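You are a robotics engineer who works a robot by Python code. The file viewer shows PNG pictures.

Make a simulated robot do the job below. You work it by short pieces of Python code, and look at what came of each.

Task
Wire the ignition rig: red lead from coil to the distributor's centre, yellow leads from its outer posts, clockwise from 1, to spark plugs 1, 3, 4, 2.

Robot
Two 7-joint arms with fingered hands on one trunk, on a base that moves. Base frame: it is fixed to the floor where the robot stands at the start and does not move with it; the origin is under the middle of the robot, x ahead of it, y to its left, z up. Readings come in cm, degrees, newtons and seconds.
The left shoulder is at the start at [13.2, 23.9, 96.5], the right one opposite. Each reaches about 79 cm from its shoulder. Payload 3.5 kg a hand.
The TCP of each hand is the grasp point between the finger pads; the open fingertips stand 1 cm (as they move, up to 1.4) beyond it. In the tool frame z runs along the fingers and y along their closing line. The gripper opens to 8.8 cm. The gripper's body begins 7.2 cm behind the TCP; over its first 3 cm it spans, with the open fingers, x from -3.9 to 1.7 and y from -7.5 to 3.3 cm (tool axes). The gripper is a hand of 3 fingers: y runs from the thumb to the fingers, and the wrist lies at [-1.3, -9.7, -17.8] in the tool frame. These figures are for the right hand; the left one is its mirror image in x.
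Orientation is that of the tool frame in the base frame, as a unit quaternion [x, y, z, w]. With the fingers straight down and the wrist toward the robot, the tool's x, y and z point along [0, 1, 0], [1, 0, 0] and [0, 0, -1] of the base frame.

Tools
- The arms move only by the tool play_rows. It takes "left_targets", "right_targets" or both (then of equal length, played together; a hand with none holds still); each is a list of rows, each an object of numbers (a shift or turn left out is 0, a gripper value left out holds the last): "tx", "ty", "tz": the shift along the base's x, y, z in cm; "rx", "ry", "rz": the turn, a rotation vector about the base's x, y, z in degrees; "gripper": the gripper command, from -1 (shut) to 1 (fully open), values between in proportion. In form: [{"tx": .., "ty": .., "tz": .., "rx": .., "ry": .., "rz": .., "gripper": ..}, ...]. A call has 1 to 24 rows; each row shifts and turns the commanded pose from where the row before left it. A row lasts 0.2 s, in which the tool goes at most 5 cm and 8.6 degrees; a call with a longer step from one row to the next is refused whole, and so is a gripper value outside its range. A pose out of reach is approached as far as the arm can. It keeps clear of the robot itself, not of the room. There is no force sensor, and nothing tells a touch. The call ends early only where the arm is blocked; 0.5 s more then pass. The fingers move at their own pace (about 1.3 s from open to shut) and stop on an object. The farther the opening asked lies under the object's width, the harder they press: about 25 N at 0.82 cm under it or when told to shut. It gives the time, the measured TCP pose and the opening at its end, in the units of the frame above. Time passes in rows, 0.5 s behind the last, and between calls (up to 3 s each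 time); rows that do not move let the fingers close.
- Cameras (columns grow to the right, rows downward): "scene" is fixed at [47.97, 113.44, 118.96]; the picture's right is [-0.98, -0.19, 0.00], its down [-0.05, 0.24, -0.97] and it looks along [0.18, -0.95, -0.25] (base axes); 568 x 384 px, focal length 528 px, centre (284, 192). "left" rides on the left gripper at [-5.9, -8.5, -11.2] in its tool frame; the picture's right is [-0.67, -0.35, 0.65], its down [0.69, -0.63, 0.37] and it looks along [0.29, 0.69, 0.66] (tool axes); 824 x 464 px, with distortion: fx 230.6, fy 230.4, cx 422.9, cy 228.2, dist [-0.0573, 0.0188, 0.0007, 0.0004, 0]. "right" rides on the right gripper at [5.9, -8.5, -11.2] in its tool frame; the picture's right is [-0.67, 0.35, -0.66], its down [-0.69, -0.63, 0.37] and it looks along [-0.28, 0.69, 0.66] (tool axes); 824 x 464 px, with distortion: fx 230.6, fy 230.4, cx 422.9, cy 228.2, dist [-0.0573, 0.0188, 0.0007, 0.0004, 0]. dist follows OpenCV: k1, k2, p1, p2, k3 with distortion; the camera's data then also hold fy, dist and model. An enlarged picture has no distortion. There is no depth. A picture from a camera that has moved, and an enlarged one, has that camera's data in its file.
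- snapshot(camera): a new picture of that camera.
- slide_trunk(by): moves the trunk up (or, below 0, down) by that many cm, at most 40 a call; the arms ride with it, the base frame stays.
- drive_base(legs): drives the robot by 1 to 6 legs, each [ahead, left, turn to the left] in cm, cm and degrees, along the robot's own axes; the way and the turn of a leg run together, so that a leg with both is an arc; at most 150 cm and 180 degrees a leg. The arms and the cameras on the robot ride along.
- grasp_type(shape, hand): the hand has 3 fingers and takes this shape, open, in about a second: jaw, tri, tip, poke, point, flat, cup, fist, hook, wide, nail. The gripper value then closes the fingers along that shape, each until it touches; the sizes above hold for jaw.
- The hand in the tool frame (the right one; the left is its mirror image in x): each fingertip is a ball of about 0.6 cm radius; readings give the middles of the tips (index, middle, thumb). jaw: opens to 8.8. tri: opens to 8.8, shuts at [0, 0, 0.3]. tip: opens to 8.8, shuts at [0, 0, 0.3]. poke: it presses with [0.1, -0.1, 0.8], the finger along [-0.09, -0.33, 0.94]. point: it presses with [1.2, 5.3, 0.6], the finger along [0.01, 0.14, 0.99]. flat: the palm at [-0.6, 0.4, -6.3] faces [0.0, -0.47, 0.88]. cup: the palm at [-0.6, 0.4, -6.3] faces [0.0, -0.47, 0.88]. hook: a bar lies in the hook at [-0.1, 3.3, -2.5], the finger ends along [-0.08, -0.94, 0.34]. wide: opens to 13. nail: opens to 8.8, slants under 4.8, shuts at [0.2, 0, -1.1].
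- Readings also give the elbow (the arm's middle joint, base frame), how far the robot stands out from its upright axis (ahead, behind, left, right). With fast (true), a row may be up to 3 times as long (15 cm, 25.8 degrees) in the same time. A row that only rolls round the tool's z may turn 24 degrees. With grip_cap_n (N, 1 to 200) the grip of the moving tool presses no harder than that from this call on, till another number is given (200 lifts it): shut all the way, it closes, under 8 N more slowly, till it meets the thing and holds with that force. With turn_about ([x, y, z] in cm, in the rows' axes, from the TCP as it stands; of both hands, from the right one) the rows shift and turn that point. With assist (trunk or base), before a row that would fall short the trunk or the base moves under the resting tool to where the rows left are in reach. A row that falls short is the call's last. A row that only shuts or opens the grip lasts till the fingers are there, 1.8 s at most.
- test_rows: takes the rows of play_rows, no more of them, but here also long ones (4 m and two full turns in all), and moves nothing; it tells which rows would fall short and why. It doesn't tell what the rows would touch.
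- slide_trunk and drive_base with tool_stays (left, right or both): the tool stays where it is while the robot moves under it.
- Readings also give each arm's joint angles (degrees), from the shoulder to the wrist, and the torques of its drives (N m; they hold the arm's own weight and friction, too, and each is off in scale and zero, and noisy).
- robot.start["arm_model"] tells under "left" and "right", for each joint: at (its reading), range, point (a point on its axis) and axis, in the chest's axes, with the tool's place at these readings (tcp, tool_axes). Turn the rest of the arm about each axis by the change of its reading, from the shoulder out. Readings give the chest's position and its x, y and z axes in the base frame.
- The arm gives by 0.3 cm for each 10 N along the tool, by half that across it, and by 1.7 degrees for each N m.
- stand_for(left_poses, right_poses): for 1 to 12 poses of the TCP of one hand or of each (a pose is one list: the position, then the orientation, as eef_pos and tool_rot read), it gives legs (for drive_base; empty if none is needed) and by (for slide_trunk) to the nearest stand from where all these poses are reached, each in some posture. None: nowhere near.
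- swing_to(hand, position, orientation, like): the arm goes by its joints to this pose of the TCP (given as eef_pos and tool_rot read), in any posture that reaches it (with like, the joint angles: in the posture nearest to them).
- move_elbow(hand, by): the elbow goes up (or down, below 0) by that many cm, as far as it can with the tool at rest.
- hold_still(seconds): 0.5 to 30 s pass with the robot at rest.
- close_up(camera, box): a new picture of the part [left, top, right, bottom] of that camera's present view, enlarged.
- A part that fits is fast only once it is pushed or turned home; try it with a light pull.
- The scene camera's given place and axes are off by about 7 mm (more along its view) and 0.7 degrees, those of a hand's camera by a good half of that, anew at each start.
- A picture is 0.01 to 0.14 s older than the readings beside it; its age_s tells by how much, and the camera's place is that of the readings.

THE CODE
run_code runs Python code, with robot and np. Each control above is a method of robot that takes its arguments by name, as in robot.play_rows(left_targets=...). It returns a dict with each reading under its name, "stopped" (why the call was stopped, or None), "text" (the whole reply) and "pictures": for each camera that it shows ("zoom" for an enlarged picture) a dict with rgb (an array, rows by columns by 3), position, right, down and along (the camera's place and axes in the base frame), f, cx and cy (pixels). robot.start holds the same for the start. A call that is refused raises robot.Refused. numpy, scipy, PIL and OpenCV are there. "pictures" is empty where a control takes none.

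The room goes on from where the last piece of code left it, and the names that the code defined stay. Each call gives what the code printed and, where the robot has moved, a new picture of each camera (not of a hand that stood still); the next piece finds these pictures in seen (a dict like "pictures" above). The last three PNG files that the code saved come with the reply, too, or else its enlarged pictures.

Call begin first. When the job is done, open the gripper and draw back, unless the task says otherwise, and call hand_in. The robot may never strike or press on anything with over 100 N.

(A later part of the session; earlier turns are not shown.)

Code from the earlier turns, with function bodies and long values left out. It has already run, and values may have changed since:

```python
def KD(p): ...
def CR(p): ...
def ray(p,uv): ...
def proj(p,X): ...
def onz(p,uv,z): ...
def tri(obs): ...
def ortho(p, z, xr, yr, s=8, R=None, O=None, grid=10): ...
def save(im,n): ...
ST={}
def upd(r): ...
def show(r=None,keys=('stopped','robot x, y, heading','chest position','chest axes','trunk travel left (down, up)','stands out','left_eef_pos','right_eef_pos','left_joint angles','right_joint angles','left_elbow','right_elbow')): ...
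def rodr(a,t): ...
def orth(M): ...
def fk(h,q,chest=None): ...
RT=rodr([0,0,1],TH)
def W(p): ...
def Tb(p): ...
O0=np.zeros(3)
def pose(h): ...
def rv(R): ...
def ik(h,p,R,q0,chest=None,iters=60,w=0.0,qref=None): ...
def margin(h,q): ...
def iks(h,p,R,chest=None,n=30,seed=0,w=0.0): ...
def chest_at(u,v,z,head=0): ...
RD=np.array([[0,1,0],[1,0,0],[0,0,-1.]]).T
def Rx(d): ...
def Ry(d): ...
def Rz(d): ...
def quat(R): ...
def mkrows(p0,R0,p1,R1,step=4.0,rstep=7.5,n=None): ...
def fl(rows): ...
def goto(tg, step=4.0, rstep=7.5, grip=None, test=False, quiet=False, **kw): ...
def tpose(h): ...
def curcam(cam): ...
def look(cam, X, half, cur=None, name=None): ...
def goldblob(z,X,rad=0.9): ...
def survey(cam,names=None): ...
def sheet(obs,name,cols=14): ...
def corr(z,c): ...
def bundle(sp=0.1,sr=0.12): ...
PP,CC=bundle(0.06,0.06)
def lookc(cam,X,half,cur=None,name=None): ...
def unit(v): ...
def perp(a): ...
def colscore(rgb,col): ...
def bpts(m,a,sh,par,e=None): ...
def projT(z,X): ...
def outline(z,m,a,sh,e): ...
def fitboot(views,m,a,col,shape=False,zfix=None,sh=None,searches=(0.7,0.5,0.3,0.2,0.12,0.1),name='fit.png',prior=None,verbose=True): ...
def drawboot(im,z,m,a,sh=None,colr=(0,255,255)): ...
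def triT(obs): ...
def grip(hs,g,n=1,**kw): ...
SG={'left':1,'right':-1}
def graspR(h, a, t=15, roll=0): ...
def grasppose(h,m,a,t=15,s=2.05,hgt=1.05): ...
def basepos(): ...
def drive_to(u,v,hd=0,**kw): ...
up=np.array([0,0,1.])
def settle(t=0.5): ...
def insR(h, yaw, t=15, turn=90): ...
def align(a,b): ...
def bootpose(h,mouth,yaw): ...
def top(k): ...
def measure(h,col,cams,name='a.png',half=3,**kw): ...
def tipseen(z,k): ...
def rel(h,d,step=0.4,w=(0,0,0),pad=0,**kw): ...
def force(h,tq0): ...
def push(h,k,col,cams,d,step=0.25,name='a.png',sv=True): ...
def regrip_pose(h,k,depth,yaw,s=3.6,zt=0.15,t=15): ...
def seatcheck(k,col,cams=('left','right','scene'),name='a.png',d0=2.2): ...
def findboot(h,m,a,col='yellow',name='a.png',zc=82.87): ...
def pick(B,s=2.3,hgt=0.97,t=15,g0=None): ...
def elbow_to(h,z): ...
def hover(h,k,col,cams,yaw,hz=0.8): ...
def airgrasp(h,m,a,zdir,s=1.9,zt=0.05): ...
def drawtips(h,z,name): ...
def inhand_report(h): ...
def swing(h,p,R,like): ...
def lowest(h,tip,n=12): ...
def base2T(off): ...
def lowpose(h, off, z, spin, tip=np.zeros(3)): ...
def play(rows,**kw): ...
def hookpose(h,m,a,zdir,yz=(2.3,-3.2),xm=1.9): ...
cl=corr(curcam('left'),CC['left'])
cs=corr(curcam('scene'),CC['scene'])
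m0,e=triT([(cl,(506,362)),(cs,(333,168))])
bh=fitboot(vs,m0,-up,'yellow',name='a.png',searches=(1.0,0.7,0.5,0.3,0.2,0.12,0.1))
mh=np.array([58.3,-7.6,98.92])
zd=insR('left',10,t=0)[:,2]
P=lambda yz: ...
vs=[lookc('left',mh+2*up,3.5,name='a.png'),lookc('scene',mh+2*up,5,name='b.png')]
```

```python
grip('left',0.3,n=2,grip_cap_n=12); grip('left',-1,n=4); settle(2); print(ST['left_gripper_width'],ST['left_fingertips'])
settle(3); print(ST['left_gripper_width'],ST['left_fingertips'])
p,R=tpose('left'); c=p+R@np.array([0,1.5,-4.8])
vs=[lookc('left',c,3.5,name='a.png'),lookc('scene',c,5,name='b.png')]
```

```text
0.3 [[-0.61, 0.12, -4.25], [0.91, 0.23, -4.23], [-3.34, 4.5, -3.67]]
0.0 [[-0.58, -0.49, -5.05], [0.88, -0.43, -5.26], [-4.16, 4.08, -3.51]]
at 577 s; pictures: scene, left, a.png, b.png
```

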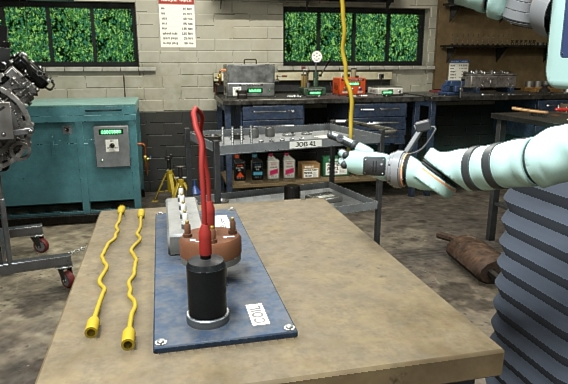

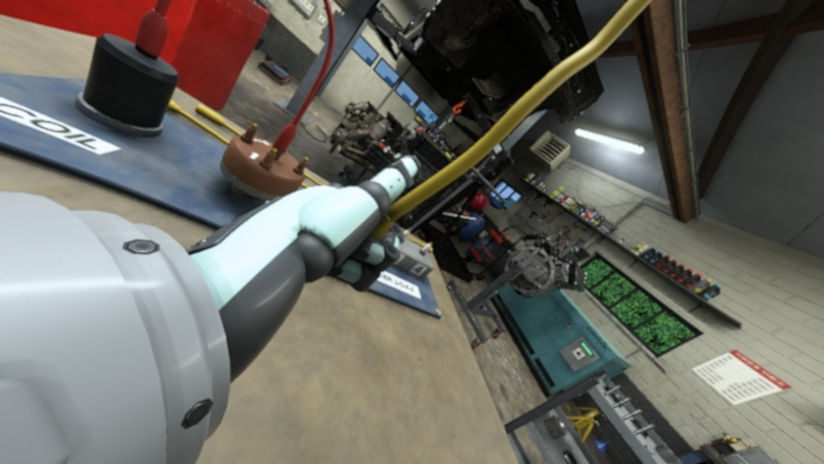

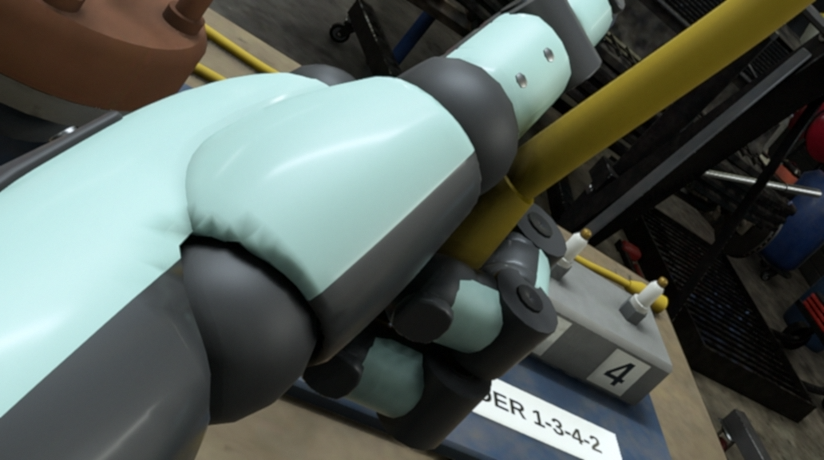

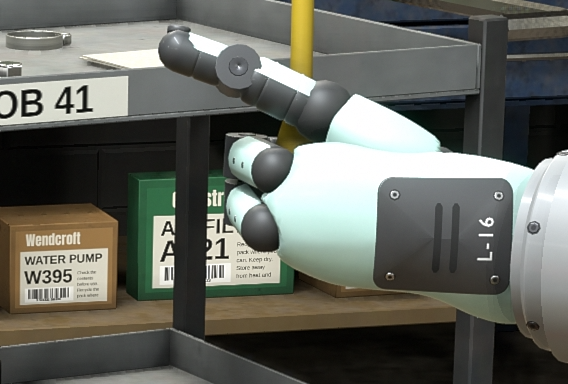

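```python
HK=np.array([0,1.5,-5.0])
def fistR(h,pitch,toe=20,lean=0):
    # robot frame. pitch 0: wrist->fist horizontal ahead, thumb up; pitch 90: hanging, thumb ahead
    s=SG[h]; d=unit([0,11.2,12.8]); ex=np.array([-s,0,0.]); A=np.array([d,np.cross(ex,d),ex]).T   # tool vectors -> (ahead,left,up)
    R=Rz(s*toe)@Ry(pitch)@A.T
    return Rx(-s*lean)@R
def fist(h,off,z,pitch,toe=20,lean=0):
    hd=basepos()[2]; R=Rz(hd)@fistR(h,pitch,toe,lean); return base2T([off[0],off[1],z])-R@HK,R
u,v,hd=basepos(); chl=(W(base2T([13.15,0,88.4])),RT@Rz(hd)@Ry(31))
for h in('left','right'):
    p,R=fist(h,[32,SG[h]*13],14.5,100,20,8)
    print(h,R@np.array([-SG[h],0,0]),[(round(m),q.round().tolist(),(Rz(-hd)@(Tb(pts[3])-[u,v,0])).round().tolist()) for m,q,pts in iks(h,W(p),RT@R,chl,n=20,w=0.2)[:8]])
for h in('left','right'):
    p,R=fist(h,[52,SG[h]*14],118,25,-15)
    print(h,[(round(m),q.round().tolist(),(Rz(-hd)@(Tb(pts[3])-[u,v,0])).round().tolist()) for m,q,pts in iks(h,W(p),RT@R,n=20,w=0.2)[:6]])
show()
```

```text
left [ 0.93  0.31 -0.22] [(32, [50.0, 15.0, -92.0, 34.0, -103.0, 23.0, -46.0], [28.0, 25.0, 58.0]), (32, [51.0, 15.0, -93.0, 34.0, -103.0, 23.0, -46.0], [28.0, 25.0, 58.0]), (32, [51.0, 15.0, -93.0, 34.0, -103.0, 23.0, -46.0], [28.0, 25.0, 58.0]), (32, [51.0, 15.0, -93.0, 34.0, -103.0, 23.0, -46.0], [28.0, 25.0, 58.0]), (32, [51.0, 15.0, -93.0, 34.0, -102.0, 23.0, -46.0], [28.0, 25.0, 58.0]), (32, [51.0, 15.0, -94.0, 34.0, -102.0, 23.0, -46.0], [28.0, 25.0, 58.0]), (32, [51.0, 14.0, -96.0, 34.0, -100.0, 22.0, -45.0], [28.0, 25.0, 58.0]), (32, [40.0, 11.0, -53.0, 34.0, 62.0, -37.0, 138.0], [24.0, 25.0, 57.0])]
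right [ 0.92 -0.31 -0.22] [(32, [51.0, 15.0, -92.0, 34.0, -104.0, 23.0, -46.0], [28.0, -25.0, 58.0]), (32, [51.0, 15.0, -93.0, 34.0, -103.0, 23.0, -46.0], [28.0, -25.0, 58.0]), (32, [51.0, 15.0, -93.0, 34.0, -103.0, 23.0, -45.0], [28.0, -25.0, 58.0]), (32, [51.0, 15.0, -93.0, 34.0, -103.0, 23.0, -45.0], [28.0, -25.0, 58.0]), (32, [51.0, 15.0, -93.0, 34.0, -103.0, 23.0, -45.0], [28.0, -25.0, 58.0]), (32, [51.0, 15.0, -94.0, 34.0, -102.0, 23.0, -45.0], [28.0, -25.0, 58.0]), (32, [51.0, 14.0, -96.0, 34.0, -100.0, 22.0, -45.0], [28.0, -25.0, 58.0]), (32, [40.0, 11.0, -53.0, 34.0, 62.0, -37.0, 139.0], [24.0, -25.0, 57.0])]
left [(24, [107.0, 59.0, -119.0, 120.0, 21.0, -54.0, -134.0], [27.0, 39.0, 141.0]), (24, [106.0, 59.0, -118.0, 120.0, 21.0, -54.0, -135.0], [27.0, 39.0, 141.0]), (24, [106.0, 59.0, -118.0, 120.0, 21.0, -54.0, -135.0], [27.0, 39.0, 141.0]), (24, [106.0, 59.0, -118.0, 120.0, 21.0, -54.0, -135.0], [27.0, 39.0, 141.0]), (22, [28.0, -1.0, -1.0, 118.0, 38.0, -94.0, 115.0], [18.0, 22.0, 103.0]), (22, [28.0, -1.0, -1.0, 118.0, 38.0, -94.0, 115.0], [18.0, 22.0, 103.0])]
right [(24, [107.0, 59.0, -118.0, 120.0, 22.0, -55.0, -135.0], [27.0, -39.0, 141.0]), (24, [106.0, 59.0, -118.0, 120.0, 22.0, -55.0, -135.0], [27.0, -39.0, 141.0]), (24, [106.0, 59.0, -118.0, 120.0, 22.0, -55.0, -135.0], [27.0, -39.0, 141.0]), (24, [106.0, 59.0, -118.0, 120.0, 22.0, -55.0, -135.0], [27.0, -39.0, 141.0]), (21, [28.0, -2.0, -1.0, 119.0, 37.0, -94.0, 115.0], [18.0, -22.0, 103.0]), (21, [28.0, -2.0, -1.0, 119.0, 37.0, -94.0, 115.0], [18.0, -22.0, 103.0])]
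stopped None
robot x, y, heading [4.99, 9.09, 23.4]
chest position [3.0, 7.95, 128.72]
chest axes [[0.9151, 0.4023, -0.0261], [-0.4024, 0.9154, 0.0006], [0.0241, 0.0099, 0.9997]]
trunk travel left (down, up) [-36.1, 9.3]
stands out [54.4, 26.2, 31.2, 50.8]
left_eef_pos [55.62, 11.76, 100.77]
right_eef_pos [63.02, 7.73, 152.16]
left_joint angles [49.8, 11.3, -79.3, 74.1, 106.4, 41.2, 17.4]
right_joint angles [92.5, 65.6, -31.0, 101.4, 82.2, -105.8, 69.7]
left_elbow [18.94, 41.2, 108.85]
right_elbow [45.06, -20.85, 139.82]
at 577 s; pictures: none, as the robot has not moved
```

```python
goto({'left':([54,4,106],insR('left',10,t=10)),'right':([58,-18,135],Rx(20)@Ry(-30)@RD)},step=3)
tg={h:fist(h,[48,SG[h]*15],114,45,-30) for h in('left','right')}
goto(tg,step=3)
print(ST['left_fingertips'],ST['right_fingertips'])
drive_to(-12,10)
```

```text
left at [ 53.87   3.94 106.18] err [-0.13 -0.06  0.18] rot err 0.39 q [ 56.  46. -84. 112. 131.  44.  -1.] elb [ 34.  46. 118.] w 0.0
right at [ 57.9  -18.03 134.96] err [-0.1  -0.03 -0.04] rot err 0.57 q [ 58.  77. -19. 123.  81. -85.  95.] elb [ 27. -44. 130.] w 0.01
left at [ 55.66  16.57 111.92] err [-0.04  0.12 -0.12] rot err 0.32 q [ 128.   51. -147.  121.  165.   21.   50.] elb [ 34.  40. 149.] w 0.0
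right at [ 55.63  -3.92 112.06] err [-0.04  0.01  0.02] rot err 0.53 q [ 43.  53. -35. 122.  76. -82. 146.] elb [ 30. -38. 117.] w 0.01
[[-0.62, -0.61, -5.19], [0.9, -0.47, -5.7], [-4.15, 4.07, -3.53]] [[0.69, -0.59, -5.35], [-0.98, -0.54, -5.72], [4.08, 4.16, -3.49]]
base [-12.2   9.8   0.1] None
at 587 s; pictures: scene, right, left
```

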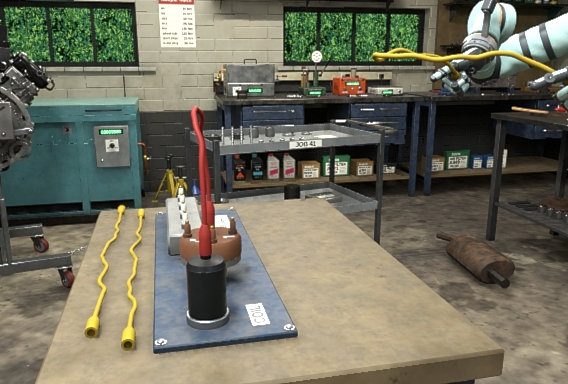

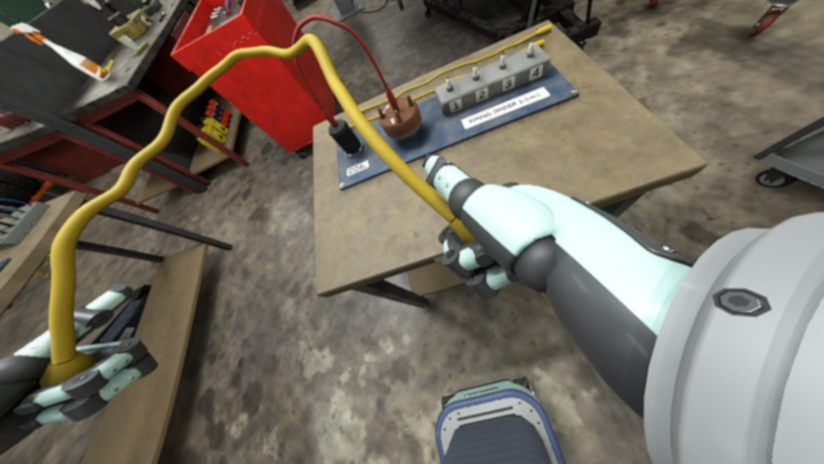

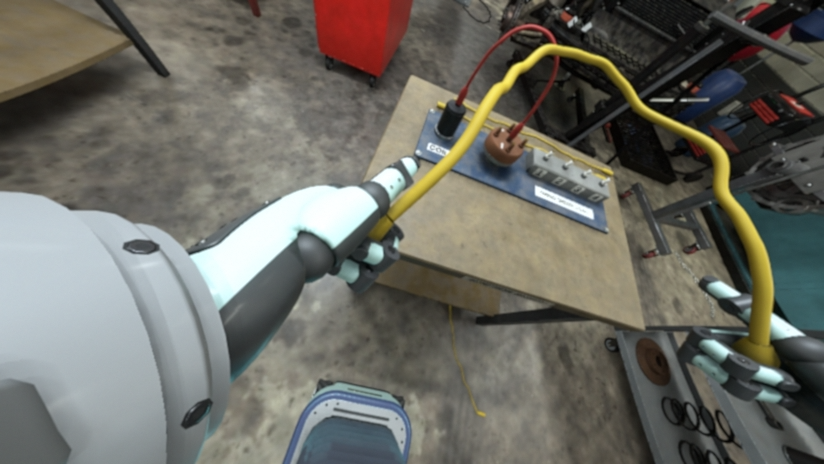

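```python
def swingcheck(h,q1):
    q0=np.array(ST[h+'_joint angles']); o='left' if h=='right' else 'right'; po=pose(o)[0]; p0,R0,_,_=fk(h,q0); out=[]
    for t in np.linspace(0,1,9):
        p,R,pts,_=fk(h,q0+(q1-q0)*t); out.append((round(np.linalg.norm(p-po)),round(np.degrees(np.linalg.norm(rv(R@R0.T)))),round(p[2])))
    print('dist to other, turn, z',out)
p,R=tpose('left'); q,e,pts=ik('left',W(p),RT@R,ST['right_joint angles']); print(q.round(),e); swingcheck('left',q)
swing('left',p,R,q)
drive_to(-12,10,-90)
print(ST['left_fingertips'],ST['right_fingertips'])
```

```text
[ 43.  53. -35. 120.  76. -81. 143.] 4.4249070449992414e-05
dist to other, turn, z [(20, 0, 112), (15, 20, 110), (15, 36, 110), (18, 46, 111), (19, 50, 111), (17, 47, 112), (15, 37, 112), (14, 21, 112), (20, 0, 112)]
ik [ 43.  53. -35. 120.  76. -81. 143.] 0.0 [  9.45  54.17 116.73]
Traceback (most recent call last):
  File "code83", line 8, in <module>
    swing('left',p,R,q)
    ~~~~~^^^^^^^^^^^^^^
  File "code58", line 4, in swing
    r=upd(robot.swing_to(hand=h,position=W(p).tolist(),orientation=quat(RT@R),like=q.tolist())); print(r['stopped'],ST[h+'_joint angles'],tpose(h)[0],Tb(ST[h+'_elbow']))
          ~~~~~~~~~~~~~~^^^^^^^^^^^^^^^^^^^^^^^^^^^^^^^^^^^^^^^^^^^^^^^^^^^^^^^^^^^^^^^^^^^^^^
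Refused: it found no way there; nothing moved
at 588 s; pictures: scene
```

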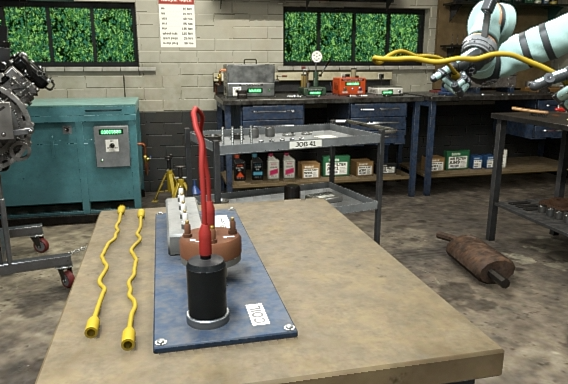

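```python
goto({'right':fist('right',[48,-26],114,45,-30)},step=3)
p,R=fist('left',[50,17],116,45,-30); q,e,pts=ik('left',W(p),RT@R,[43,53,-35,120,76,-81,143]); swingcheck('left',q)
try: swing('left',p,R,q)
except robot.Refused as ex: print(ex)
print(ST['left_fingertips'],ST['right_fingertips'])
```

```text
right at [ 35.31 -11.26 112.12] err [0.03 0.04 0.08] rot err 0.22 q [ 30.  69. -23. 119.  87. -68. 124.] elb [  3. -40. 120.] w 0.01
dist to other, turn, z [(31, 0, 112), (24, 20, 111), (22, 35, 111), (22, 44, 112), (23, 48, 113), (22, 45, 113), (22, 35, 114), (25, 20, 114), (33, 1, 114)]
ik [ 45.  55. -33. 117.  81. -80. 140.] 0.0 [  9.81  54.89 118.18]
it found no way there; nothing moved
[[-0.62, -0.61, -5.19], [0.9, -0.47, -5.7], [-4.15, 4.07, -3.53]] [[0.69, -0.59, -5.35], [-0.98, -0.54, -5.72], [4.07, 4.01, -3.54]]
at 590 s; pictures: scene, right
```

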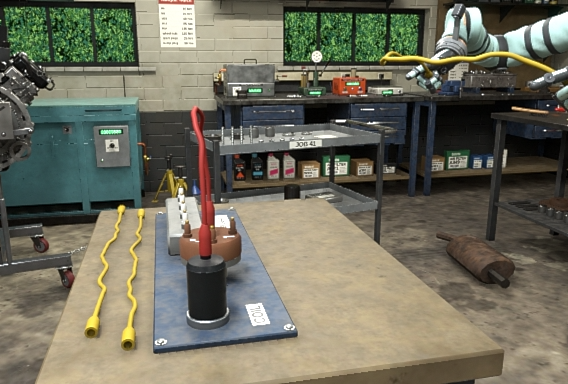

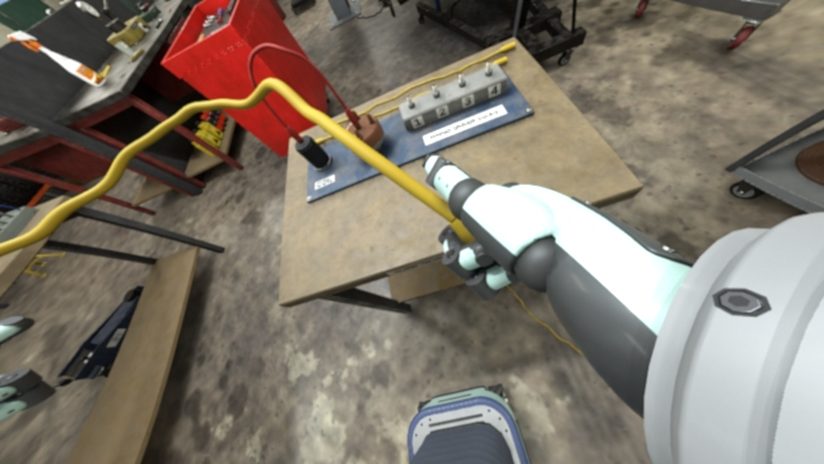

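```python
for i in range(3):
    r=upd(robot.move_elbow(hand='left',by=-11)); print(r['stopped'],ST['left_joint angles'],Tb(ST['left_elbow']),tpose('left')[0])
```

```text
None [128.0, 51.3, -146.8, 121.0, 165.0, 21.2, 50.5] [ 13.95  43.55 148.59] [ 35.65  20.   112.05]
None [128.0, 51.3, -146.8, 121.0, 165.0, 21.2, 50.5] [ 13.95  43.55 148.59] [ 35.66  20.01 112.04]
None [128.0, 51.3, -146.8, 121.0, 165.0, 21.2, 50.5] [ 13.95  43.55 148.59] [ 35.66  20.01 112.04]
at 591 s; pictures: scene
```

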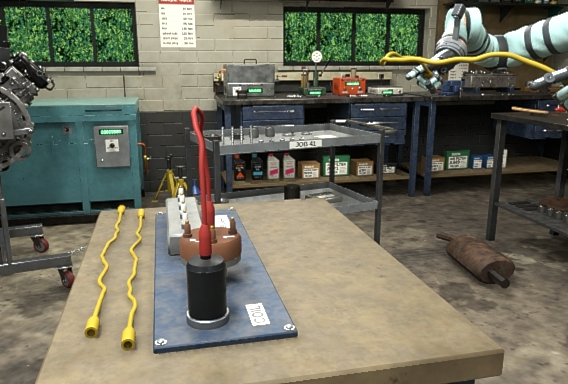

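```python
goto({'left':([35,14,107],insR('left',10,t=10))},step=3)
p,R=fist('left',[50,17],116,40,-35); q,e,pts=ik('left',W(p),RT@R,[43,53,-35,120,76,-81,143]); swingcheck('left',q)
try: swing('left',p,R,q)
except robot.Refused as ex: print(ex)
print(ST['left_fingertips'],ST['right_fingertips'])
```

```text
left at [ 35.11  14.13 106.98] err [ 0.11  0.13 -0.02] rot err 0.29 q [  85.   51. -121.  113.  111.   61.   32.] elb [ 18.  49. 130.] w 0.0
dist to other, turn, z [(26, 0, 107), (21, 14, 109), (19, 25, 111), (18, 32, 112), (19, 35, 113), (20, 35, 114), (22, 33, 114), (27, 31, 114), (33, 34, 114)]
ik [ 41.  55. -30. 117.  80. -72. 129.] 0.0 [  8.47  55.42 117.08]
it found no way there; nothing moved
[[-0.62, -0.61, -5.19], [0.9, -0.47, -5.7], [-4.15, 4.07, -3.53]] [[0.69, -0.59, -5.35], [-0.98, -0.54, -5.72], [4.07, 4.01, -3.54]]
at 593 s; pictures: scene, left
```

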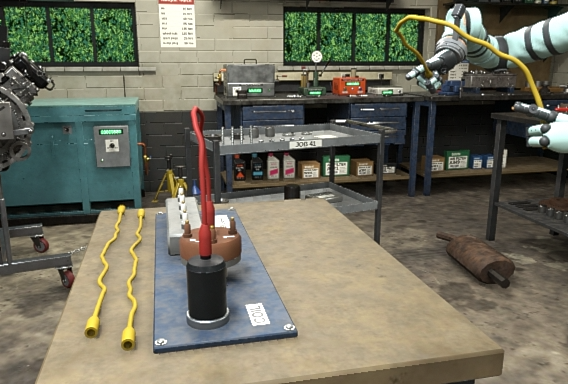

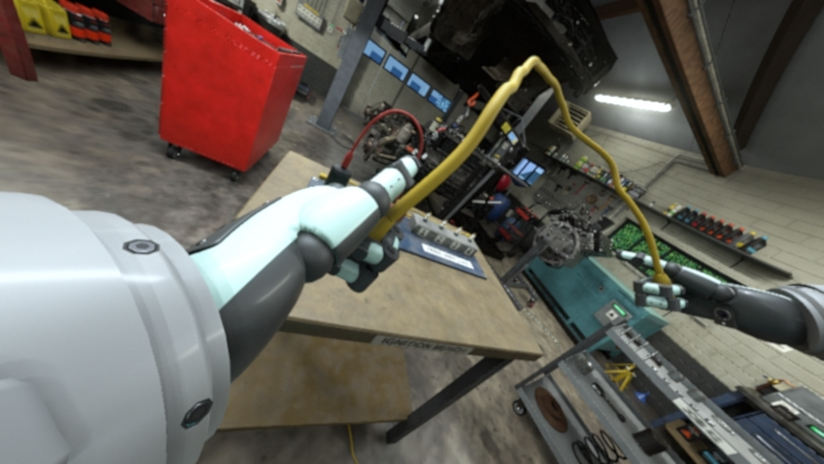

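```python
def jointpath(h,q1,n=None,test=False):
    q0=np.array(ST[h+'_joint angles'],float); q1=np.array(q1,float)
    if n is None: n=int(np.ceil(np.abs(q1-q0).max()/4.5))
    P=[fk(h,q0+(q1-q0)*t)[:2] for t in np.linspace(0,1,n+1)]; rows=[]
    for (p0,R0),(p1,R1) in zip(P[:-1],P[1:]): rows+=mkrows(p0,R0,p1,R1)
    o='left' if h=='right' else 'right'
    print('end',Tb(P[-1][0]),'dist other',[round(np.linalg.norm(p-pose(o)[0])) for p,R in P[::max(1,n//6)]])
    if not test:
        play({h:rows}); print(h,ST[h+'_joint angles'],Tb(ST[h+'_elbow']))
q=np.array(ST['left_joint angles']); q[5]=-35
jointpath('left',q,test=True)
q2=q.copy(); q2[0]-=12; jointpath('left',q2,test=True)
```

```text
end [14.6  24.4  90.78] dist other [26, 25, 27, 29, 33, 37, 41, 45]
end [ 6.79 25.74 86.56] dist other [26, 26, 28, 32, 37, 42, 47, 52]
at 593 s; pictures: none, as the robot has not moved
```

```python
qt=np.array([41,55,-30,117,80,-72,129.])
for i in range(7):
    q0=np.array(ST['left_joint angles']); d=qt-q0; m=np.abs(d).max()
    if m<12: break
    q1=q0+d*min(1,28/m)
    if q0[5]>0 and q1[5]>-8 and q1[5]<12: q1=q0+d*min(1,(q0[5]+12)/abs(d[5]))
    ez=fk('left',q1)[2][3][2]
    jointpath('left',q1); elbow_to('left',ez)
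print(ST['left_fingertips'],ST['right_fingertips'])
```

```text
end [ 29.6    7.05 110.27] dist other [26, 24, 23, 22, 21, 20, 20, 19]
left [89.9, 48.8, -117.9, 114.7, 102.2, 46.6, 56.5] [ 19.2   46.92 131.34]
elbow None [ 17.07  49.9  126.7 ] [77.4, 52.9, -102.3, 115.0, 107.0, 33.3, 50.8]
end [ 26.73   5.8  113.75] dist other [19, 19, 19, 18, 18, 18, 18, 18, 19, 19, 19, 19]
left [84.3, 54.8, -100.8, 115.5, 85.5, 13.7, 91.1] [ 17.14  49.82 131.34]
elbow None [ 15.91  51.32 126.38] [72.5, 55.7, -85.5, 116.1, 51.9, 1.0, 126.1]
end [ 32.14   8.48 114.65] dist other [19, 19, 19, 19, 19, 19, 20, 20]
left [66.8, 57.7, -72.6, 116.6, 54.8, -20.6, 135.7] [ 14.83  53.11 125.18]
elbow None [ 14.26  52.6  123.04] [61.8, 56.1, -66.2, 116.3, 62.0, -25.0, 127.9]
end [ 36.01  15.17 114.76] dist other [20, 21, 21, 22, 23, 24, 25, 27]
left [64.1, 63.8, -64.4, 117.5, 66.2, -38.5, 137.3] [ 12.47  55.19 126.19]
elbow None [ 11.43  54.23 119.59] [50.0, 55.8, -45.4, 116.8, 72.5, -52.7, 128.8]
end [ 37.15  21.81 114.36] dist other [27, 28, 29, 30, 32, 33]
left [50.4, 65.0, -44.8, 117.6, 78.2, -58.1, 132.1] [  9.37  57.19 122.61]
elbow None [  8.62  55.08 116.6 ] [40.4, 54.3, -28.9, 116.9, 80.1, -72.8, 128.5]
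[[-0.62, -0.61, -5.19], [0.9, -0.47, -5.7], [-4.15, 4.07, -3.53]] [[0.69, -0.59, -5.35], [-0.98, -0.54, -5.72], [4.05, 4.07, -3.5]]
at 609 s; pictures: scene, left
```

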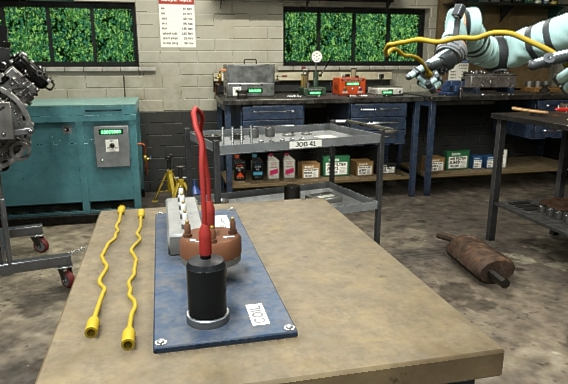

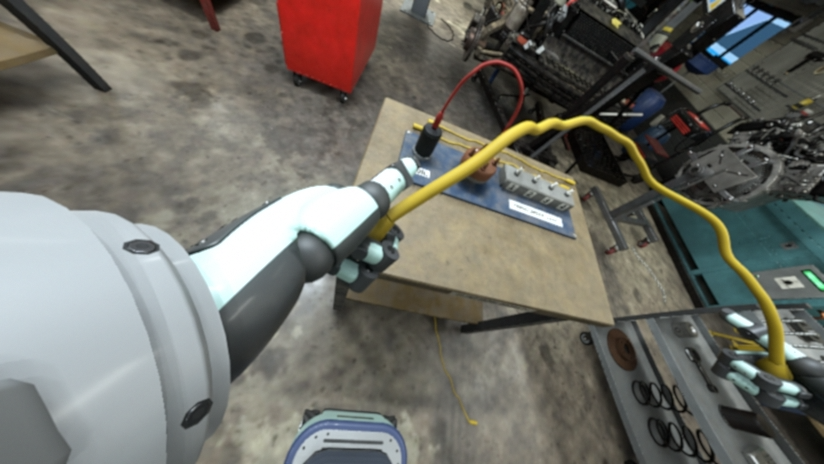

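```python
def both(off,z,pitch,toe,lean,step=3,**kw):
    return goto({h:fist(h,[off[0],SG[h]*off[1]],z,pitch,toe,lean) for h in('left','right')},step=step,**kw)
both([50,17],110,45,-30,0)
drive_to(-8,12,-90)
both([48,16],85,70,-15,0)
r=upd(robot.slide_trunk(by=-18)); print(r['stopped'],ST['trunk travel left (down, up)'],tpose('left')[0],ST['left_joint angles'])
both([48,16],60,80,-10,0)
r=upd(robot.slide_trunk(by=ST['trunk travel left (down, up)'][0])); print(r['stopped'],ST['trunk travel left (down, up)'],tpose('left')[0],ST['left_joint angles'])
both([40,15],25,95,5,5)
print(ST['left_fingertips'],ST['right_fingertips'])
```

```text
left at [ 37.4   22.18 107.86] err [ 0.15  0.1  -0.18] rot err 0.21 q [ 37.  52. -34. 116.  72. -74. 134.] elb [  8.  54. 114.] w 0.0
right at [ 37.49  -2.29 107.83] err [ 0.2   0.02 -0.21] rot err 0.22 q [ 37.  52. -34. 116.  72. -74. 135.] elb [  8. -35. 115.] w 0.01
base [ -7.9   8.5 -91.6] None
left at [  2.17 -39.67  82.27] err [-0.04 -0.09 -0.12] rot err 0.16 q [ 32.  30. -48.  83.  57. -75. 141.] elb [ 27. -12. 106.] w 0.0
right at [-20.83 -38.97  82.41] err [-0.08 -0.03  0.02] rot err 0.38 q [ 31.  32. -48.  84.  57. -74. 142.] elb [-45. -10. 106.] w 0.01
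None [-17.7, 27.8] [  2.13 -39.62  64.61] [23.0, 20.1, -25.0, 98.0, 48.5, -93.2, 135.0]
left at [  2.39 -39.53  57.15] err [ 0.01 -0.03 -0.12] rot err 0.42 q [ 27.  15. -26.  79.  47. -90. 135.] elb [ 21. -11.  81.] w 0.0
right at [-20.82 -38.87  56.94] err [-0.08  0.02 -0.33] rot err 0.16 q [ 27.  17. -27.  80.  48. -89. 136.] elb [-39. -10.  81.] w 0.01
None [0.0, 45.5] [  2.42 -39.46  39.55] [29.0, 18.3, -20.0, 108.4, 48.6, -108.2, 146.2]
left at [  1.55 -32.09  22.44] err [ 0.19 -0.19 -0.19] rot err 0.09 q [ 28.  12. -23.  73.  42. -78. 140.] elb [ 19. -10.  56.] w 0.0
right at [-19.43 -31.21  22.4 ] err [-0.1   0.15 -0.23] rot err 0.16 q [ 28.  14. -24.  74.  43. -77. 141.] elb [-37.  -9.  56.] w 0.01
[[-0.62, -0.61, -5.19], [0.9, -0.47, -5.7], [-4.15, 4.07, -3.53]] [[0.69, -0.59, -5.35], [-0.98, -0.54, -5.72], [4.05, 4.07, -3.5]]
at 628 s; pictures: scene, right, left
```

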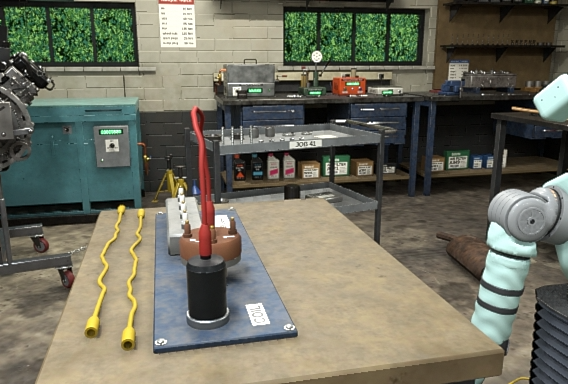

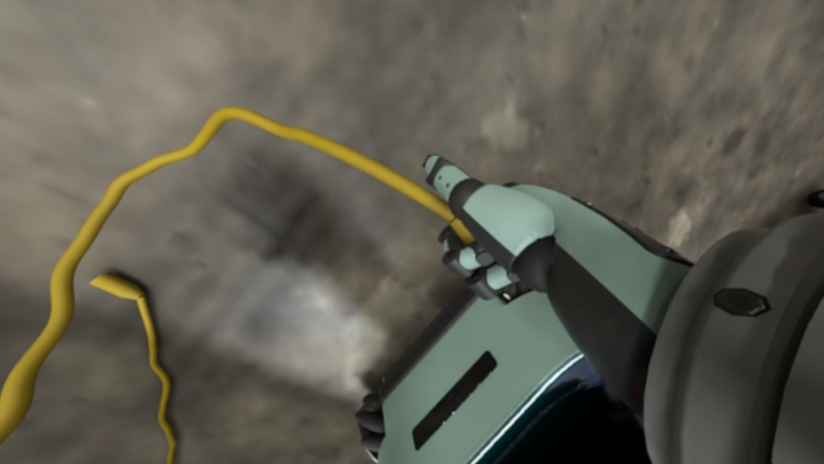

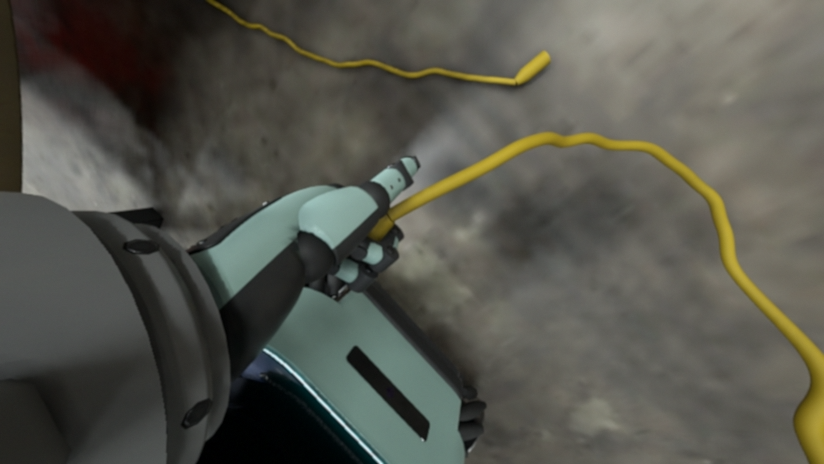

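```python
r=robot.hold_still(seconds=0.5); upd(r); show()
print(r['text'][:3000])
import inspect
```

```text
stopped None
robot x, y, heading [-10.66, 4.63, -68.0]
chest position [-5.61, -7.11, 88.39]
chest axes [[0.3234, -0.7937, -0.5153], [0.9261, 0.3773, 0.0], [0.1944, -0.4772, 0.857]]
trunk travel left (down, up) [0.0, 45.5]
stands out [49.4, 25.5, 34.9, 35.8]
left_eef_pos [14.22, -28.81, 22.44]
right_eef_pos [-5.38, -36.37, 22.39]
left_joint angles [27.9, 12.2, -22.6, 73.4, 41.8, -77.9, 139.9]
right_joint angles [27.6, 13.7, -24.2, 74.0, 42.7, -77.1, 141.4]
left_elbow [21.88, -1.51, 56.22]
right_elbow [-30.35, -22.63, 56.16]
time_s: 628.2
left_eef_pos: [14.22, -28.81, 22.44]
left_tool_rot: [0.468, 0.791, -0.31, -0.243]
left_gripper_width: 0.0
left_shape: hook
left_fingertips: [[-0.62, -0.61, -5.19], [0.9, -0.47, -5.7], [-4.15, 4.07, -3.53]]
left_joint angles: [27.9, 12.2, -22.6, 73.4, 41.8, -77.9, 139.9]
left_joint torques: [3.48, -1.45, 1.98, 4.74, 0.1, 0.03, -0.05]
left_elbow: [21.88, -1.51, 56.22]
right_eef_pos: [-5.38, -36.37, 22.39]
right_tool_rot: [0.73, -0.558, 0.197, -0.342]
right_gripper_width: 0.01
right_shape: hook
right_fingertips: [[0.69, -0.59, -5.35], [-0.98, -0.54, -5.72], [4.05, 4.07, -3.5]]
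right_joint angles: [27.6, 13.7, -24.2, 74.0, 42.7, -77.1, 141.4]
right_joint torques: [3.93, 0.22, 0.46, 4.88, 0.04, 0.12, 0.05]
right_elbow: [-30.35, -22.63, 56.16]
trunk travel left (down, up): [0.0, 45.5]
robot x, y, heading: [-10.66, 4.63, -68.0]
stands out: [49.4, 25.5, 34.9, 35.8]
chest position: [-5.61, -7.11, 88.39]
chest axes: [[0.3234, -0.7937, -0.5153], [0.9261, 0.3773, 0.0], [0.1944, -0.4772, 0.857]]
at 628 s; pictures: scene
```

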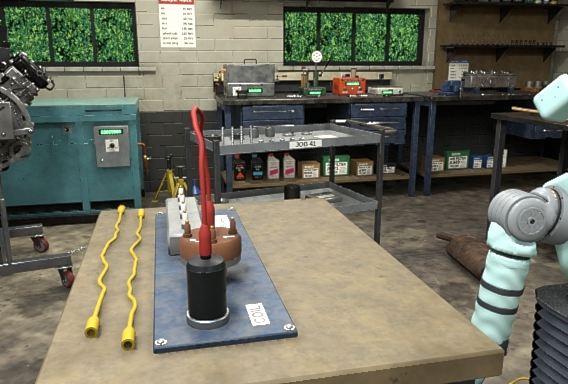

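```python
L=robot.snapshot(camera='left')['pictures']['left']; Rr=robot.snapshot(camera='right')['pictures']['right']
import PIL.Image as I
I.fromarray(L['rgb']).save('l.png'); I.fromarray(Rr['rgb']).save('r.png')
print(basepos(), tpose('left'), tpose('right'))
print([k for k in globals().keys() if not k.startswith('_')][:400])
```

```text
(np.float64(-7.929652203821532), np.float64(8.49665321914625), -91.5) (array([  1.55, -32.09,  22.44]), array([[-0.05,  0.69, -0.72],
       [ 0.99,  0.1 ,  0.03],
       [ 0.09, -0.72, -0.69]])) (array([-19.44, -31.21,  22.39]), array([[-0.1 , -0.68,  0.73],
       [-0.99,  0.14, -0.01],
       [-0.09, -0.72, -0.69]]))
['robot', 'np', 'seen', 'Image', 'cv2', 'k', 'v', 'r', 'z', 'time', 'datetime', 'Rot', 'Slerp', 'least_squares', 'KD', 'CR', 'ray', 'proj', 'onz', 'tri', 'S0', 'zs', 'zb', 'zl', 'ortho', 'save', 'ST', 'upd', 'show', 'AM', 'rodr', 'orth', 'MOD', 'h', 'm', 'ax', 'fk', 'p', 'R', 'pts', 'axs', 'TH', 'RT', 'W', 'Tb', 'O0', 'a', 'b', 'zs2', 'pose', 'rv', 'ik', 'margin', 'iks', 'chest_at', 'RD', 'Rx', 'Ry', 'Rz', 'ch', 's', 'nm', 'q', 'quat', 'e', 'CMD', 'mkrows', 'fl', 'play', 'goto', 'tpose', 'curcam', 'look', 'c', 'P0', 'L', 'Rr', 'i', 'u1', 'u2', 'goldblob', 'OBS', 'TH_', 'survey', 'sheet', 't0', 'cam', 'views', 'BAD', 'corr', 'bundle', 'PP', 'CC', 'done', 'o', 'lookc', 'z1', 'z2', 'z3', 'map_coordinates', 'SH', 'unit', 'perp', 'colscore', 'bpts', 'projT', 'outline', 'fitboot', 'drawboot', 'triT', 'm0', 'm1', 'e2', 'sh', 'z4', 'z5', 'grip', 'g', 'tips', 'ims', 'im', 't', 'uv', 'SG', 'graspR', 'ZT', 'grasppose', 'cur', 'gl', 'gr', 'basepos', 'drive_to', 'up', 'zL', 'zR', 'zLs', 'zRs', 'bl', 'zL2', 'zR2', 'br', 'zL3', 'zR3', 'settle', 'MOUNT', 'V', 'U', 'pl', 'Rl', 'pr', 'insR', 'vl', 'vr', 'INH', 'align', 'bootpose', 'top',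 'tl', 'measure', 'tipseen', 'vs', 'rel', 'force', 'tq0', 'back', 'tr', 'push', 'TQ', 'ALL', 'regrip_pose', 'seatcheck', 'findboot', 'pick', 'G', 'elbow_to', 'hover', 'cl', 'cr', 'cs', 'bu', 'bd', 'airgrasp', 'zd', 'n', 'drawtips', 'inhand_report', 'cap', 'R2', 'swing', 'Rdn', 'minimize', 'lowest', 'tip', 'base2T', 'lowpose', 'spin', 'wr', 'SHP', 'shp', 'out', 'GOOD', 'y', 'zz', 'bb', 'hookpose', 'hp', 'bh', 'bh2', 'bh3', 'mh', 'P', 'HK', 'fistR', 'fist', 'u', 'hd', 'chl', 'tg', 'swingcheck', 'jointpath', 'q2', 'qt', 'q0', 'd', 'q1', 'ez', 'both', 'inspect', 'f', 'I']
at 628 s; pictures: l.png, r.png
```

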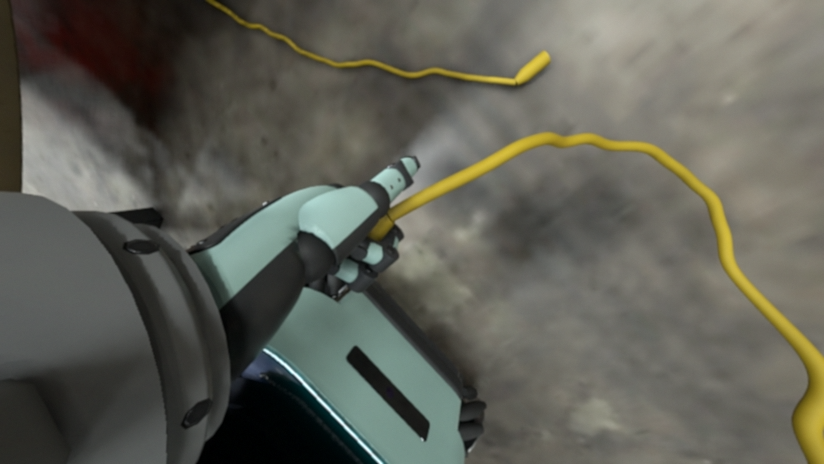

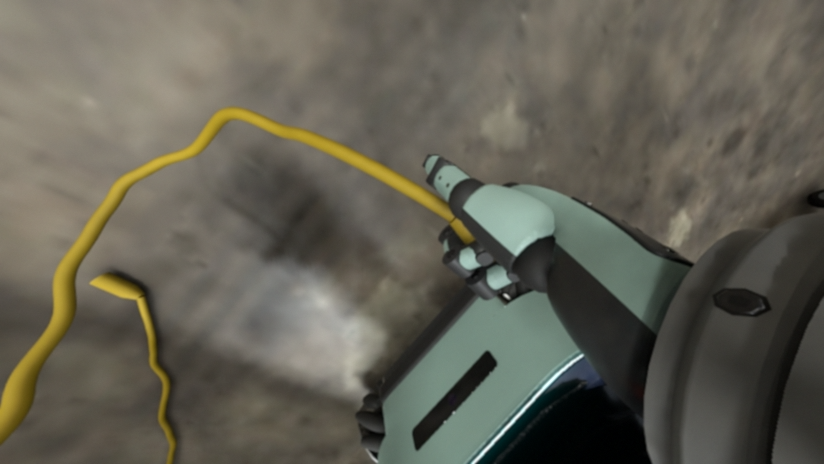

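```python
def two(names=True):
    out={}
    for c in ['left','right']:
        out[c]=corr(curcam(c),CC[c]) if False else None
    return out
c=curcam('left'); print(type(c), c.keys() if isinstance(c,dict) else None)
print(both([36,14],18,98,12,6,test=True))
print(both([32,13],14.5,100,20,8,test=True))
```

```text
<class 'dict'> dict_keys(['position', 'right', 'down', 'along', 'f', 'cx', 'cy', 'fy', 'dist', 'model', 'age_s', 'rgb'])
every row is in reach
left fingertips at the last pose, as now bent (base frame): [[14.9, -24.9, 19.6], [14.4, -23.5, 20.1], [18.0, -26.2, 14.4]]
right fingertips at the last pose, as now bent (base frame): [[-8.7, -34.7, 19.7], [-9.3, -33.3, 20.2], [-10.0, -37.7, 14.6]]
{'stopped': None, 'text': 'every row is in reach\nleft fingertips at the last pose, as now bent (base frame): [[14.9, -24.9, 19.6], [14.4, -23.5, 20.1], [18.0, -26.2, 14.4]]\nright fingertips at the last pose, as now bent (base frame): [[-8.7, -34.7, 19.7], [-9.3, -33.3, 20.2], [-10.0, -37.7, 14.6]]', 'every row is in reach': '', 'left fingertips at the last pose, as now bent (base frame)': [[14.9, -24.9, 19.6], [14.4, -23.5, 20.1], [18.0, -26.2, 14.4]], 'right fingertips at the last pose, as now bent (base frame)': [[-8.7, -34.7, 19.7], [-9.3, -33.3, 20.2], [-10.0, -37.7, 14.6]], 'pictures': {}}
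every row is in reach
left fingertips at the last pose, as now bent (base frame): [[12.8, -21.7, 16.1], [12.2, -20.4, 16.6], [15.7, -22.4, 10.7]]
right fingertips at the last pose, as now bent (base frame): [[-9.4, -30.9, 16.2], [-9.9, -29.5, 16.7], [-11.0, -33.4, 10.9]]
{'stopped': None, 'text': 'every row is in reach\nleft fingertips at the last pose, as now bent (base frame): [[12.8, -21.7, 16.1], [12.2, -20.4, 16.6], [15.7, -22.4, 10.7]]\nright fingertips at the last pose, as now bent (base frame): [[-9.4, -30.9, 16.2], [-9.9, -29.5, 16.7], [-11.0, -33.4, 10.9]]', 'every row is in reach': '', 'left fingertips at the last pose, as now bent (base frame)': [[12.8, -21.7, 16.1], [12.2, -20.4, 16.6], [15.7, -22.4, 10.7]], 'right fingertips at the last pose, as now bent (base frame)': [[-9.4, -30.9, 16.2], [-9.9, -29.5, 16.7], [-11.0, -33.4, 10.9]], 'pictures': {}}
at 628 s; pictures: scene
```

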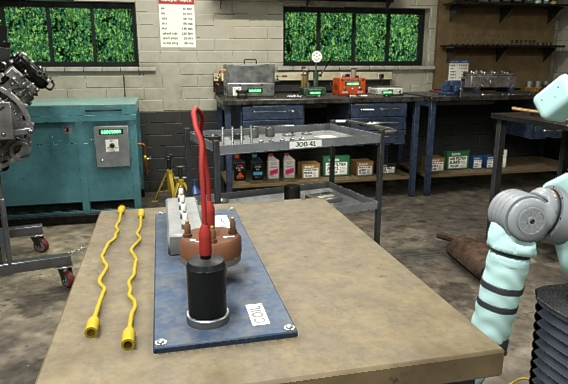

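```python
def cams2():
    return {c:corr(curcam(c),CC[c]) for c in ['left','right']}
def floorview(xr,yr,s=12,z=0.35,cs=None,name='fv.png'):
    cs=cs or cams2()
    a=np.array(ortho(cs['left'],z,xr,yr,s,R=RT,O=O0,grid=5)); b=np.array(ortho(cs['right'],z,xr,yr,s,R=RT,O=O0,grid=5))
    im=((a.astype(float)+b.astype(float))/2).astype(np.uint8)
    save(im,name); return cs
r=both([36,14],18,98,12,6); r=both([32,13],14.5,100,20,8); settle(1.0)
print(tpose('left')[0],tpose('right')[0])
cs=floorview((-35,25),(-70,-15))
```

```text
left at [  0.27 -28.21  15.52] err [-0.18  0.07 -0.21] rot err 0.40 q [ 32.   7. -23.  50.  39. -59. 134.] elb [ 17. -11.  56.] w 0.0
right at [-18.08 -27.87  15.78] err [ 0.13 -0.08  0.05] rot err 0.46 q [ 31.   8. -25.  52.  40. -59. 136.] elb [-34. -10.  56.] w 0.01
left at [ -0.76 -24.82  12.57] err [-0.3  -0.05  0.18] rot err 0.28 q [ 34.   3. -22.  36.  42. -46. 129.] elb [ 15. -13.  56.] w 0.0
right at [-17.23 -24.24  12.34] err [-0.09  0.09 -0.05] rot err 0.31 q [ 34.   4. -23.  35.  44. -46. 129.] elb [-32. -11.  56.] w 0.01
[ -0.73 -24.83  12.56] [-17.24 -24.26  12.34]
at 632 s; pictures: scene, right, left, fv.png
```

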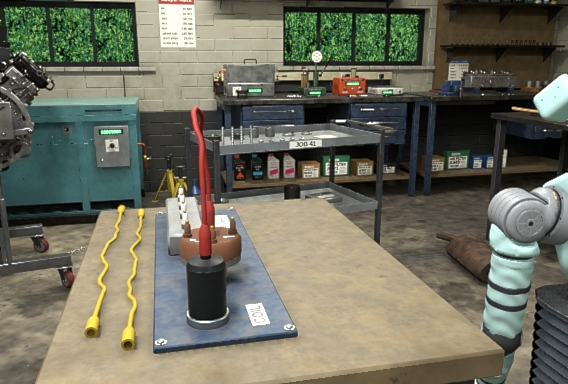

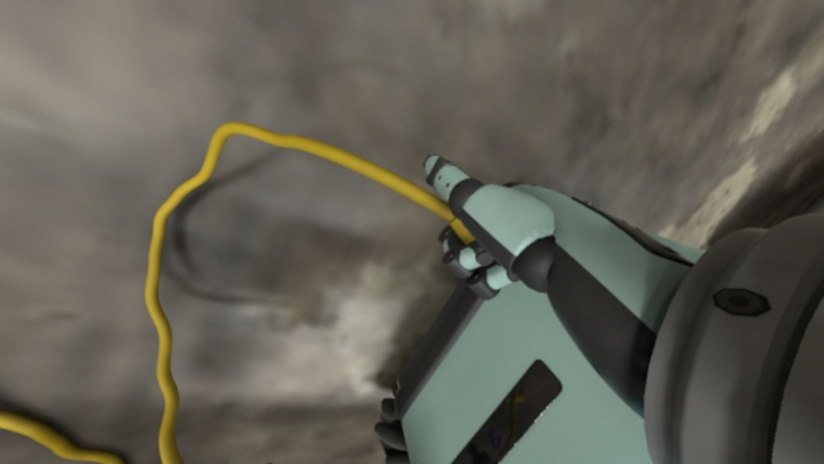

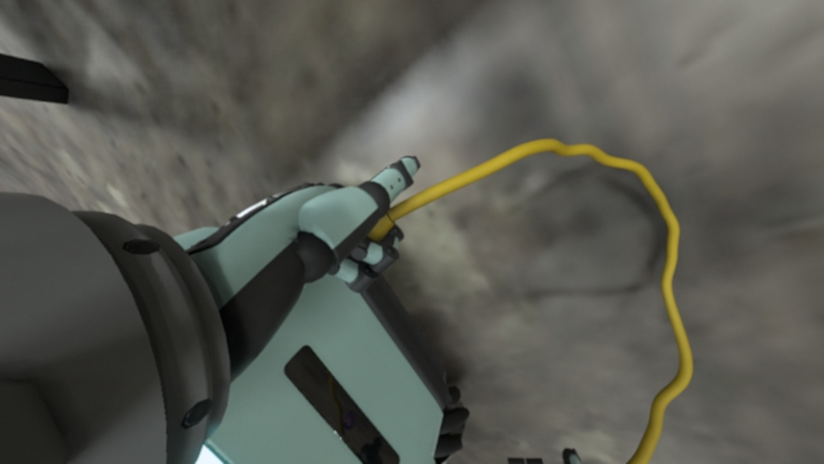

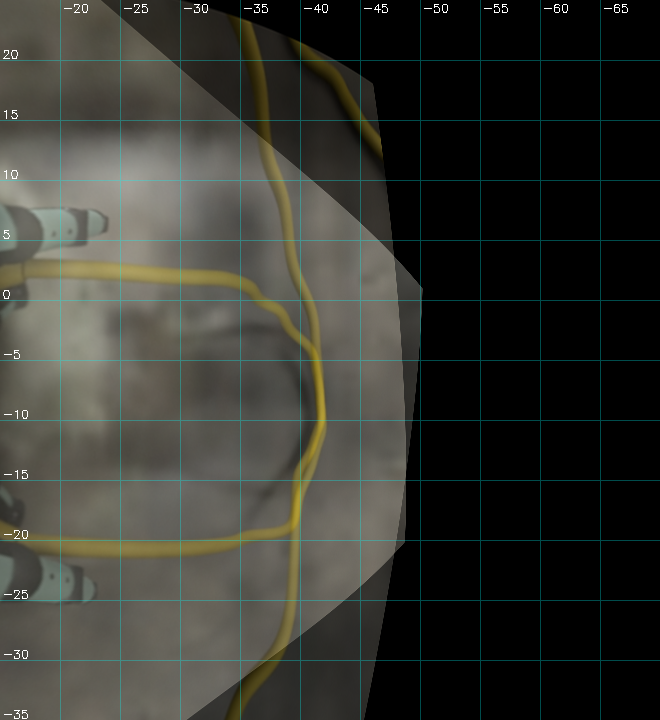

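```python
for off,z,p in [([32,13],14.5,110),([32,13],15.5,115),([32,13],16.5,120),([30,13],16,120),([32,13],18,130),([30,13],19,135)]:
    r=both(off,z,p,20,8,test=True); print(off,z,p,r['text'][:160].replace('\n',' | '))
```

```text
every row is in reach
left fingertips at the last pose, as now bent (base frame): [[13.4, -21.6, 15.9], [12.8, -20.4, 16.7], [15.6, -21.8, 10.2]]
right fingertips at the last pose, as now bent (base frame): [[-9.4, -31.1, 16.0], [-9.9, -29.8, 16.8], [-10.9, -32.7, 10.3]]
[32, 13] 14.5 110 every row is in reach | left fingertips at the last pose, as now bent (base frame): [[13.4, -21.6, 15.9], [12.8, -20.4, 16.7], [15.6, -21.8, 10.2]] | right fingerti
every row is in reach
left fingertips at the last pose, as now bent (base frame): [[13.4, -21.7, 16.8], [12.9, -20.6, 17.7], [15.3, -21.5, 11.0]]
right fingertips at the last pose, as now bent (base frame): [[-9.4, -31.2, 16.9], [-9.8, -30.0, 17.8], [-10.9, -32.3, 11.1]]
[32, 13] 15.5 115 every row is in reach | left fingertips at the last pose, as now bent (base frame): [[13.4, -21.7, 16.8], [12.9, -20.6, 17.7], [15.3, -21.5, 11.0]] | right fingerti
every row is in reach
left fingertips at the last pose, as now bent (base frame): [[13.5, -21.8, 17.7], [13.0, -20.7, 18.7], [15.0, -21.3, 11.8]]
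right fingertips at the last pose, as now bent (base frame): [[-9.3, -31.3, 17.8], [-9.8, -30.2, 18.8], [-10.9, -31.9, 11.9]]
[32, 13] 16.5 120 every row is in reach | left fingertips at the last pose, as now bent (base frame): [[13.5, -21.8, 17.7], [13.0, -20.7, 18.7], [15.0, -21.3, 11.8]] | right fingerti
every row is in reach
left fingertips at the last pose, as now bent (base frame): [[12.7, -19.9, 17.2], [12.3, -18.8, 18.2], [14.3, -19.4, 11.3]]
right fingertips at the last pose, as now bent (base frame): [[-10.1, -29.5, 17.3], [-10.6, -28.4, 18.3], [-11.7, -30.1, 11.4]]
[30, 13] 16 120 every row is in reach | left fingertips at the last pose, as now bent (base frame): [[12.7, -19.9, 17.2], [12.3, -18.8, 18.2], [14.3, -19.4, 11.3]] | right fingerti
left hand would fall short: row 4 (row 4: the arm is stretched; short by 0.8 cm and 7.0 degrees; no clear posture reaches the last pose from here; it does with the tool turned by [-6.0, -24.0, 17.0] degrees about the base axes; with assist the robot looks for a place from which the rows are in reach)
right hand would fall short: row 4 (row 4: the arm is stretched; short by 0.9 cm and 7.0 degrees; no clear posture reaches the last pose from here; it does with the tool turned by [-21.0, 13.0, -17.0] degrees about the base axes; with assist the robot looks for a place from which the rows are in reach)
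left fingertips at the last pose, as now bent (base frame): [[13.6, -21.9, 18.9], [13.3, -21.0, 20.1], [14.5, -20.7, 13.0]]
right fingertips at the last pose, as now bent (base frame): [[-9.3, -31.5, 19.0], [-9.8, -30.6, 20.2], [-10.9, -31.1, 13.1]]
[32, 13] 18 130 left hand would fall short: row 4 (row 4: the arm is stretched; short by 0.8 cm and 7.0 degrees; no clear posture reaches the last pose from here; it does with 
left hand would fall short: row 5 (row 5: the arm is stretched; short by 0.5 cm and 4.0 degrees; no clear posture reaches the last pose from here; it does with the tool turned by [-5.0, -25.0, 16.0] degrees about the base axes; with assist the robot looks for a place from which the rows are in reach)
right hand would fall short: row 5 (row 5: the arm is stretched; short by 0.6 cm and 4.0 degrees; no clear posture reaches the last pose from here; it does with the tool turned by [-21.0, 14.0, -16.0] degrees about the base axes; with assist the robot looks for a place from which the rows are in reach)
left fingertips at the last pose, as now bent (base frame): [[12.8, -20.1, 19.8], [12.6, -19.2, 21.0], [13.4, -18.5, 13.9]]
right fingertips at the last pose, as now bent (base frame): [[-10.1, -29.7, 19.9], [-10.6, -28.9, 21.2], [-11.7, -28.8, 14.1]]
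[30, 13] 19 135 left hand would fall short: row 5 (row 5: the arm is stretched; short by 0.5 cm and 4.0 degrees; no clear posture reaches the last pose from here; it does with
at 632 s; pictures: scene
```

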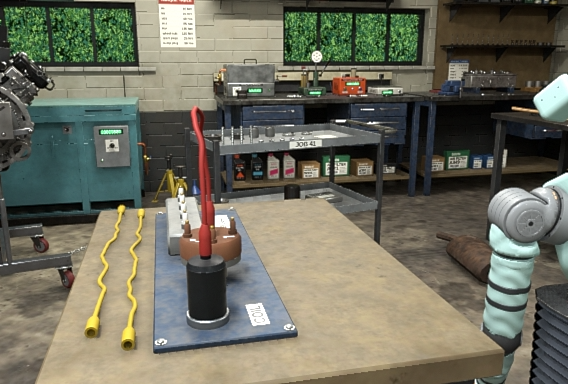

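```python
r=both([32,13],14.8,112,20,8); settle(1.0)
cs=floorview((-30,15),(-55,-15),s=16)
```

```text
left at [ -0.44 -24.17  12.97] err [0.17 0.07 0.09] rot err 0.35 q [ 48.   1. -15.  10.  58. -50. 112.] elb [ 12. -20.  58.] w 0.0
right at [-16.86 -23.86  13.03] err [ 0.09 -0.04  0.15] rot err 0.27 q [ 47.   2. -16.  12.  59. -52. 114.] elb [-29. -18.  58.] w 0.01
at 634 s; pictures: scene, right, left, fv.png
```

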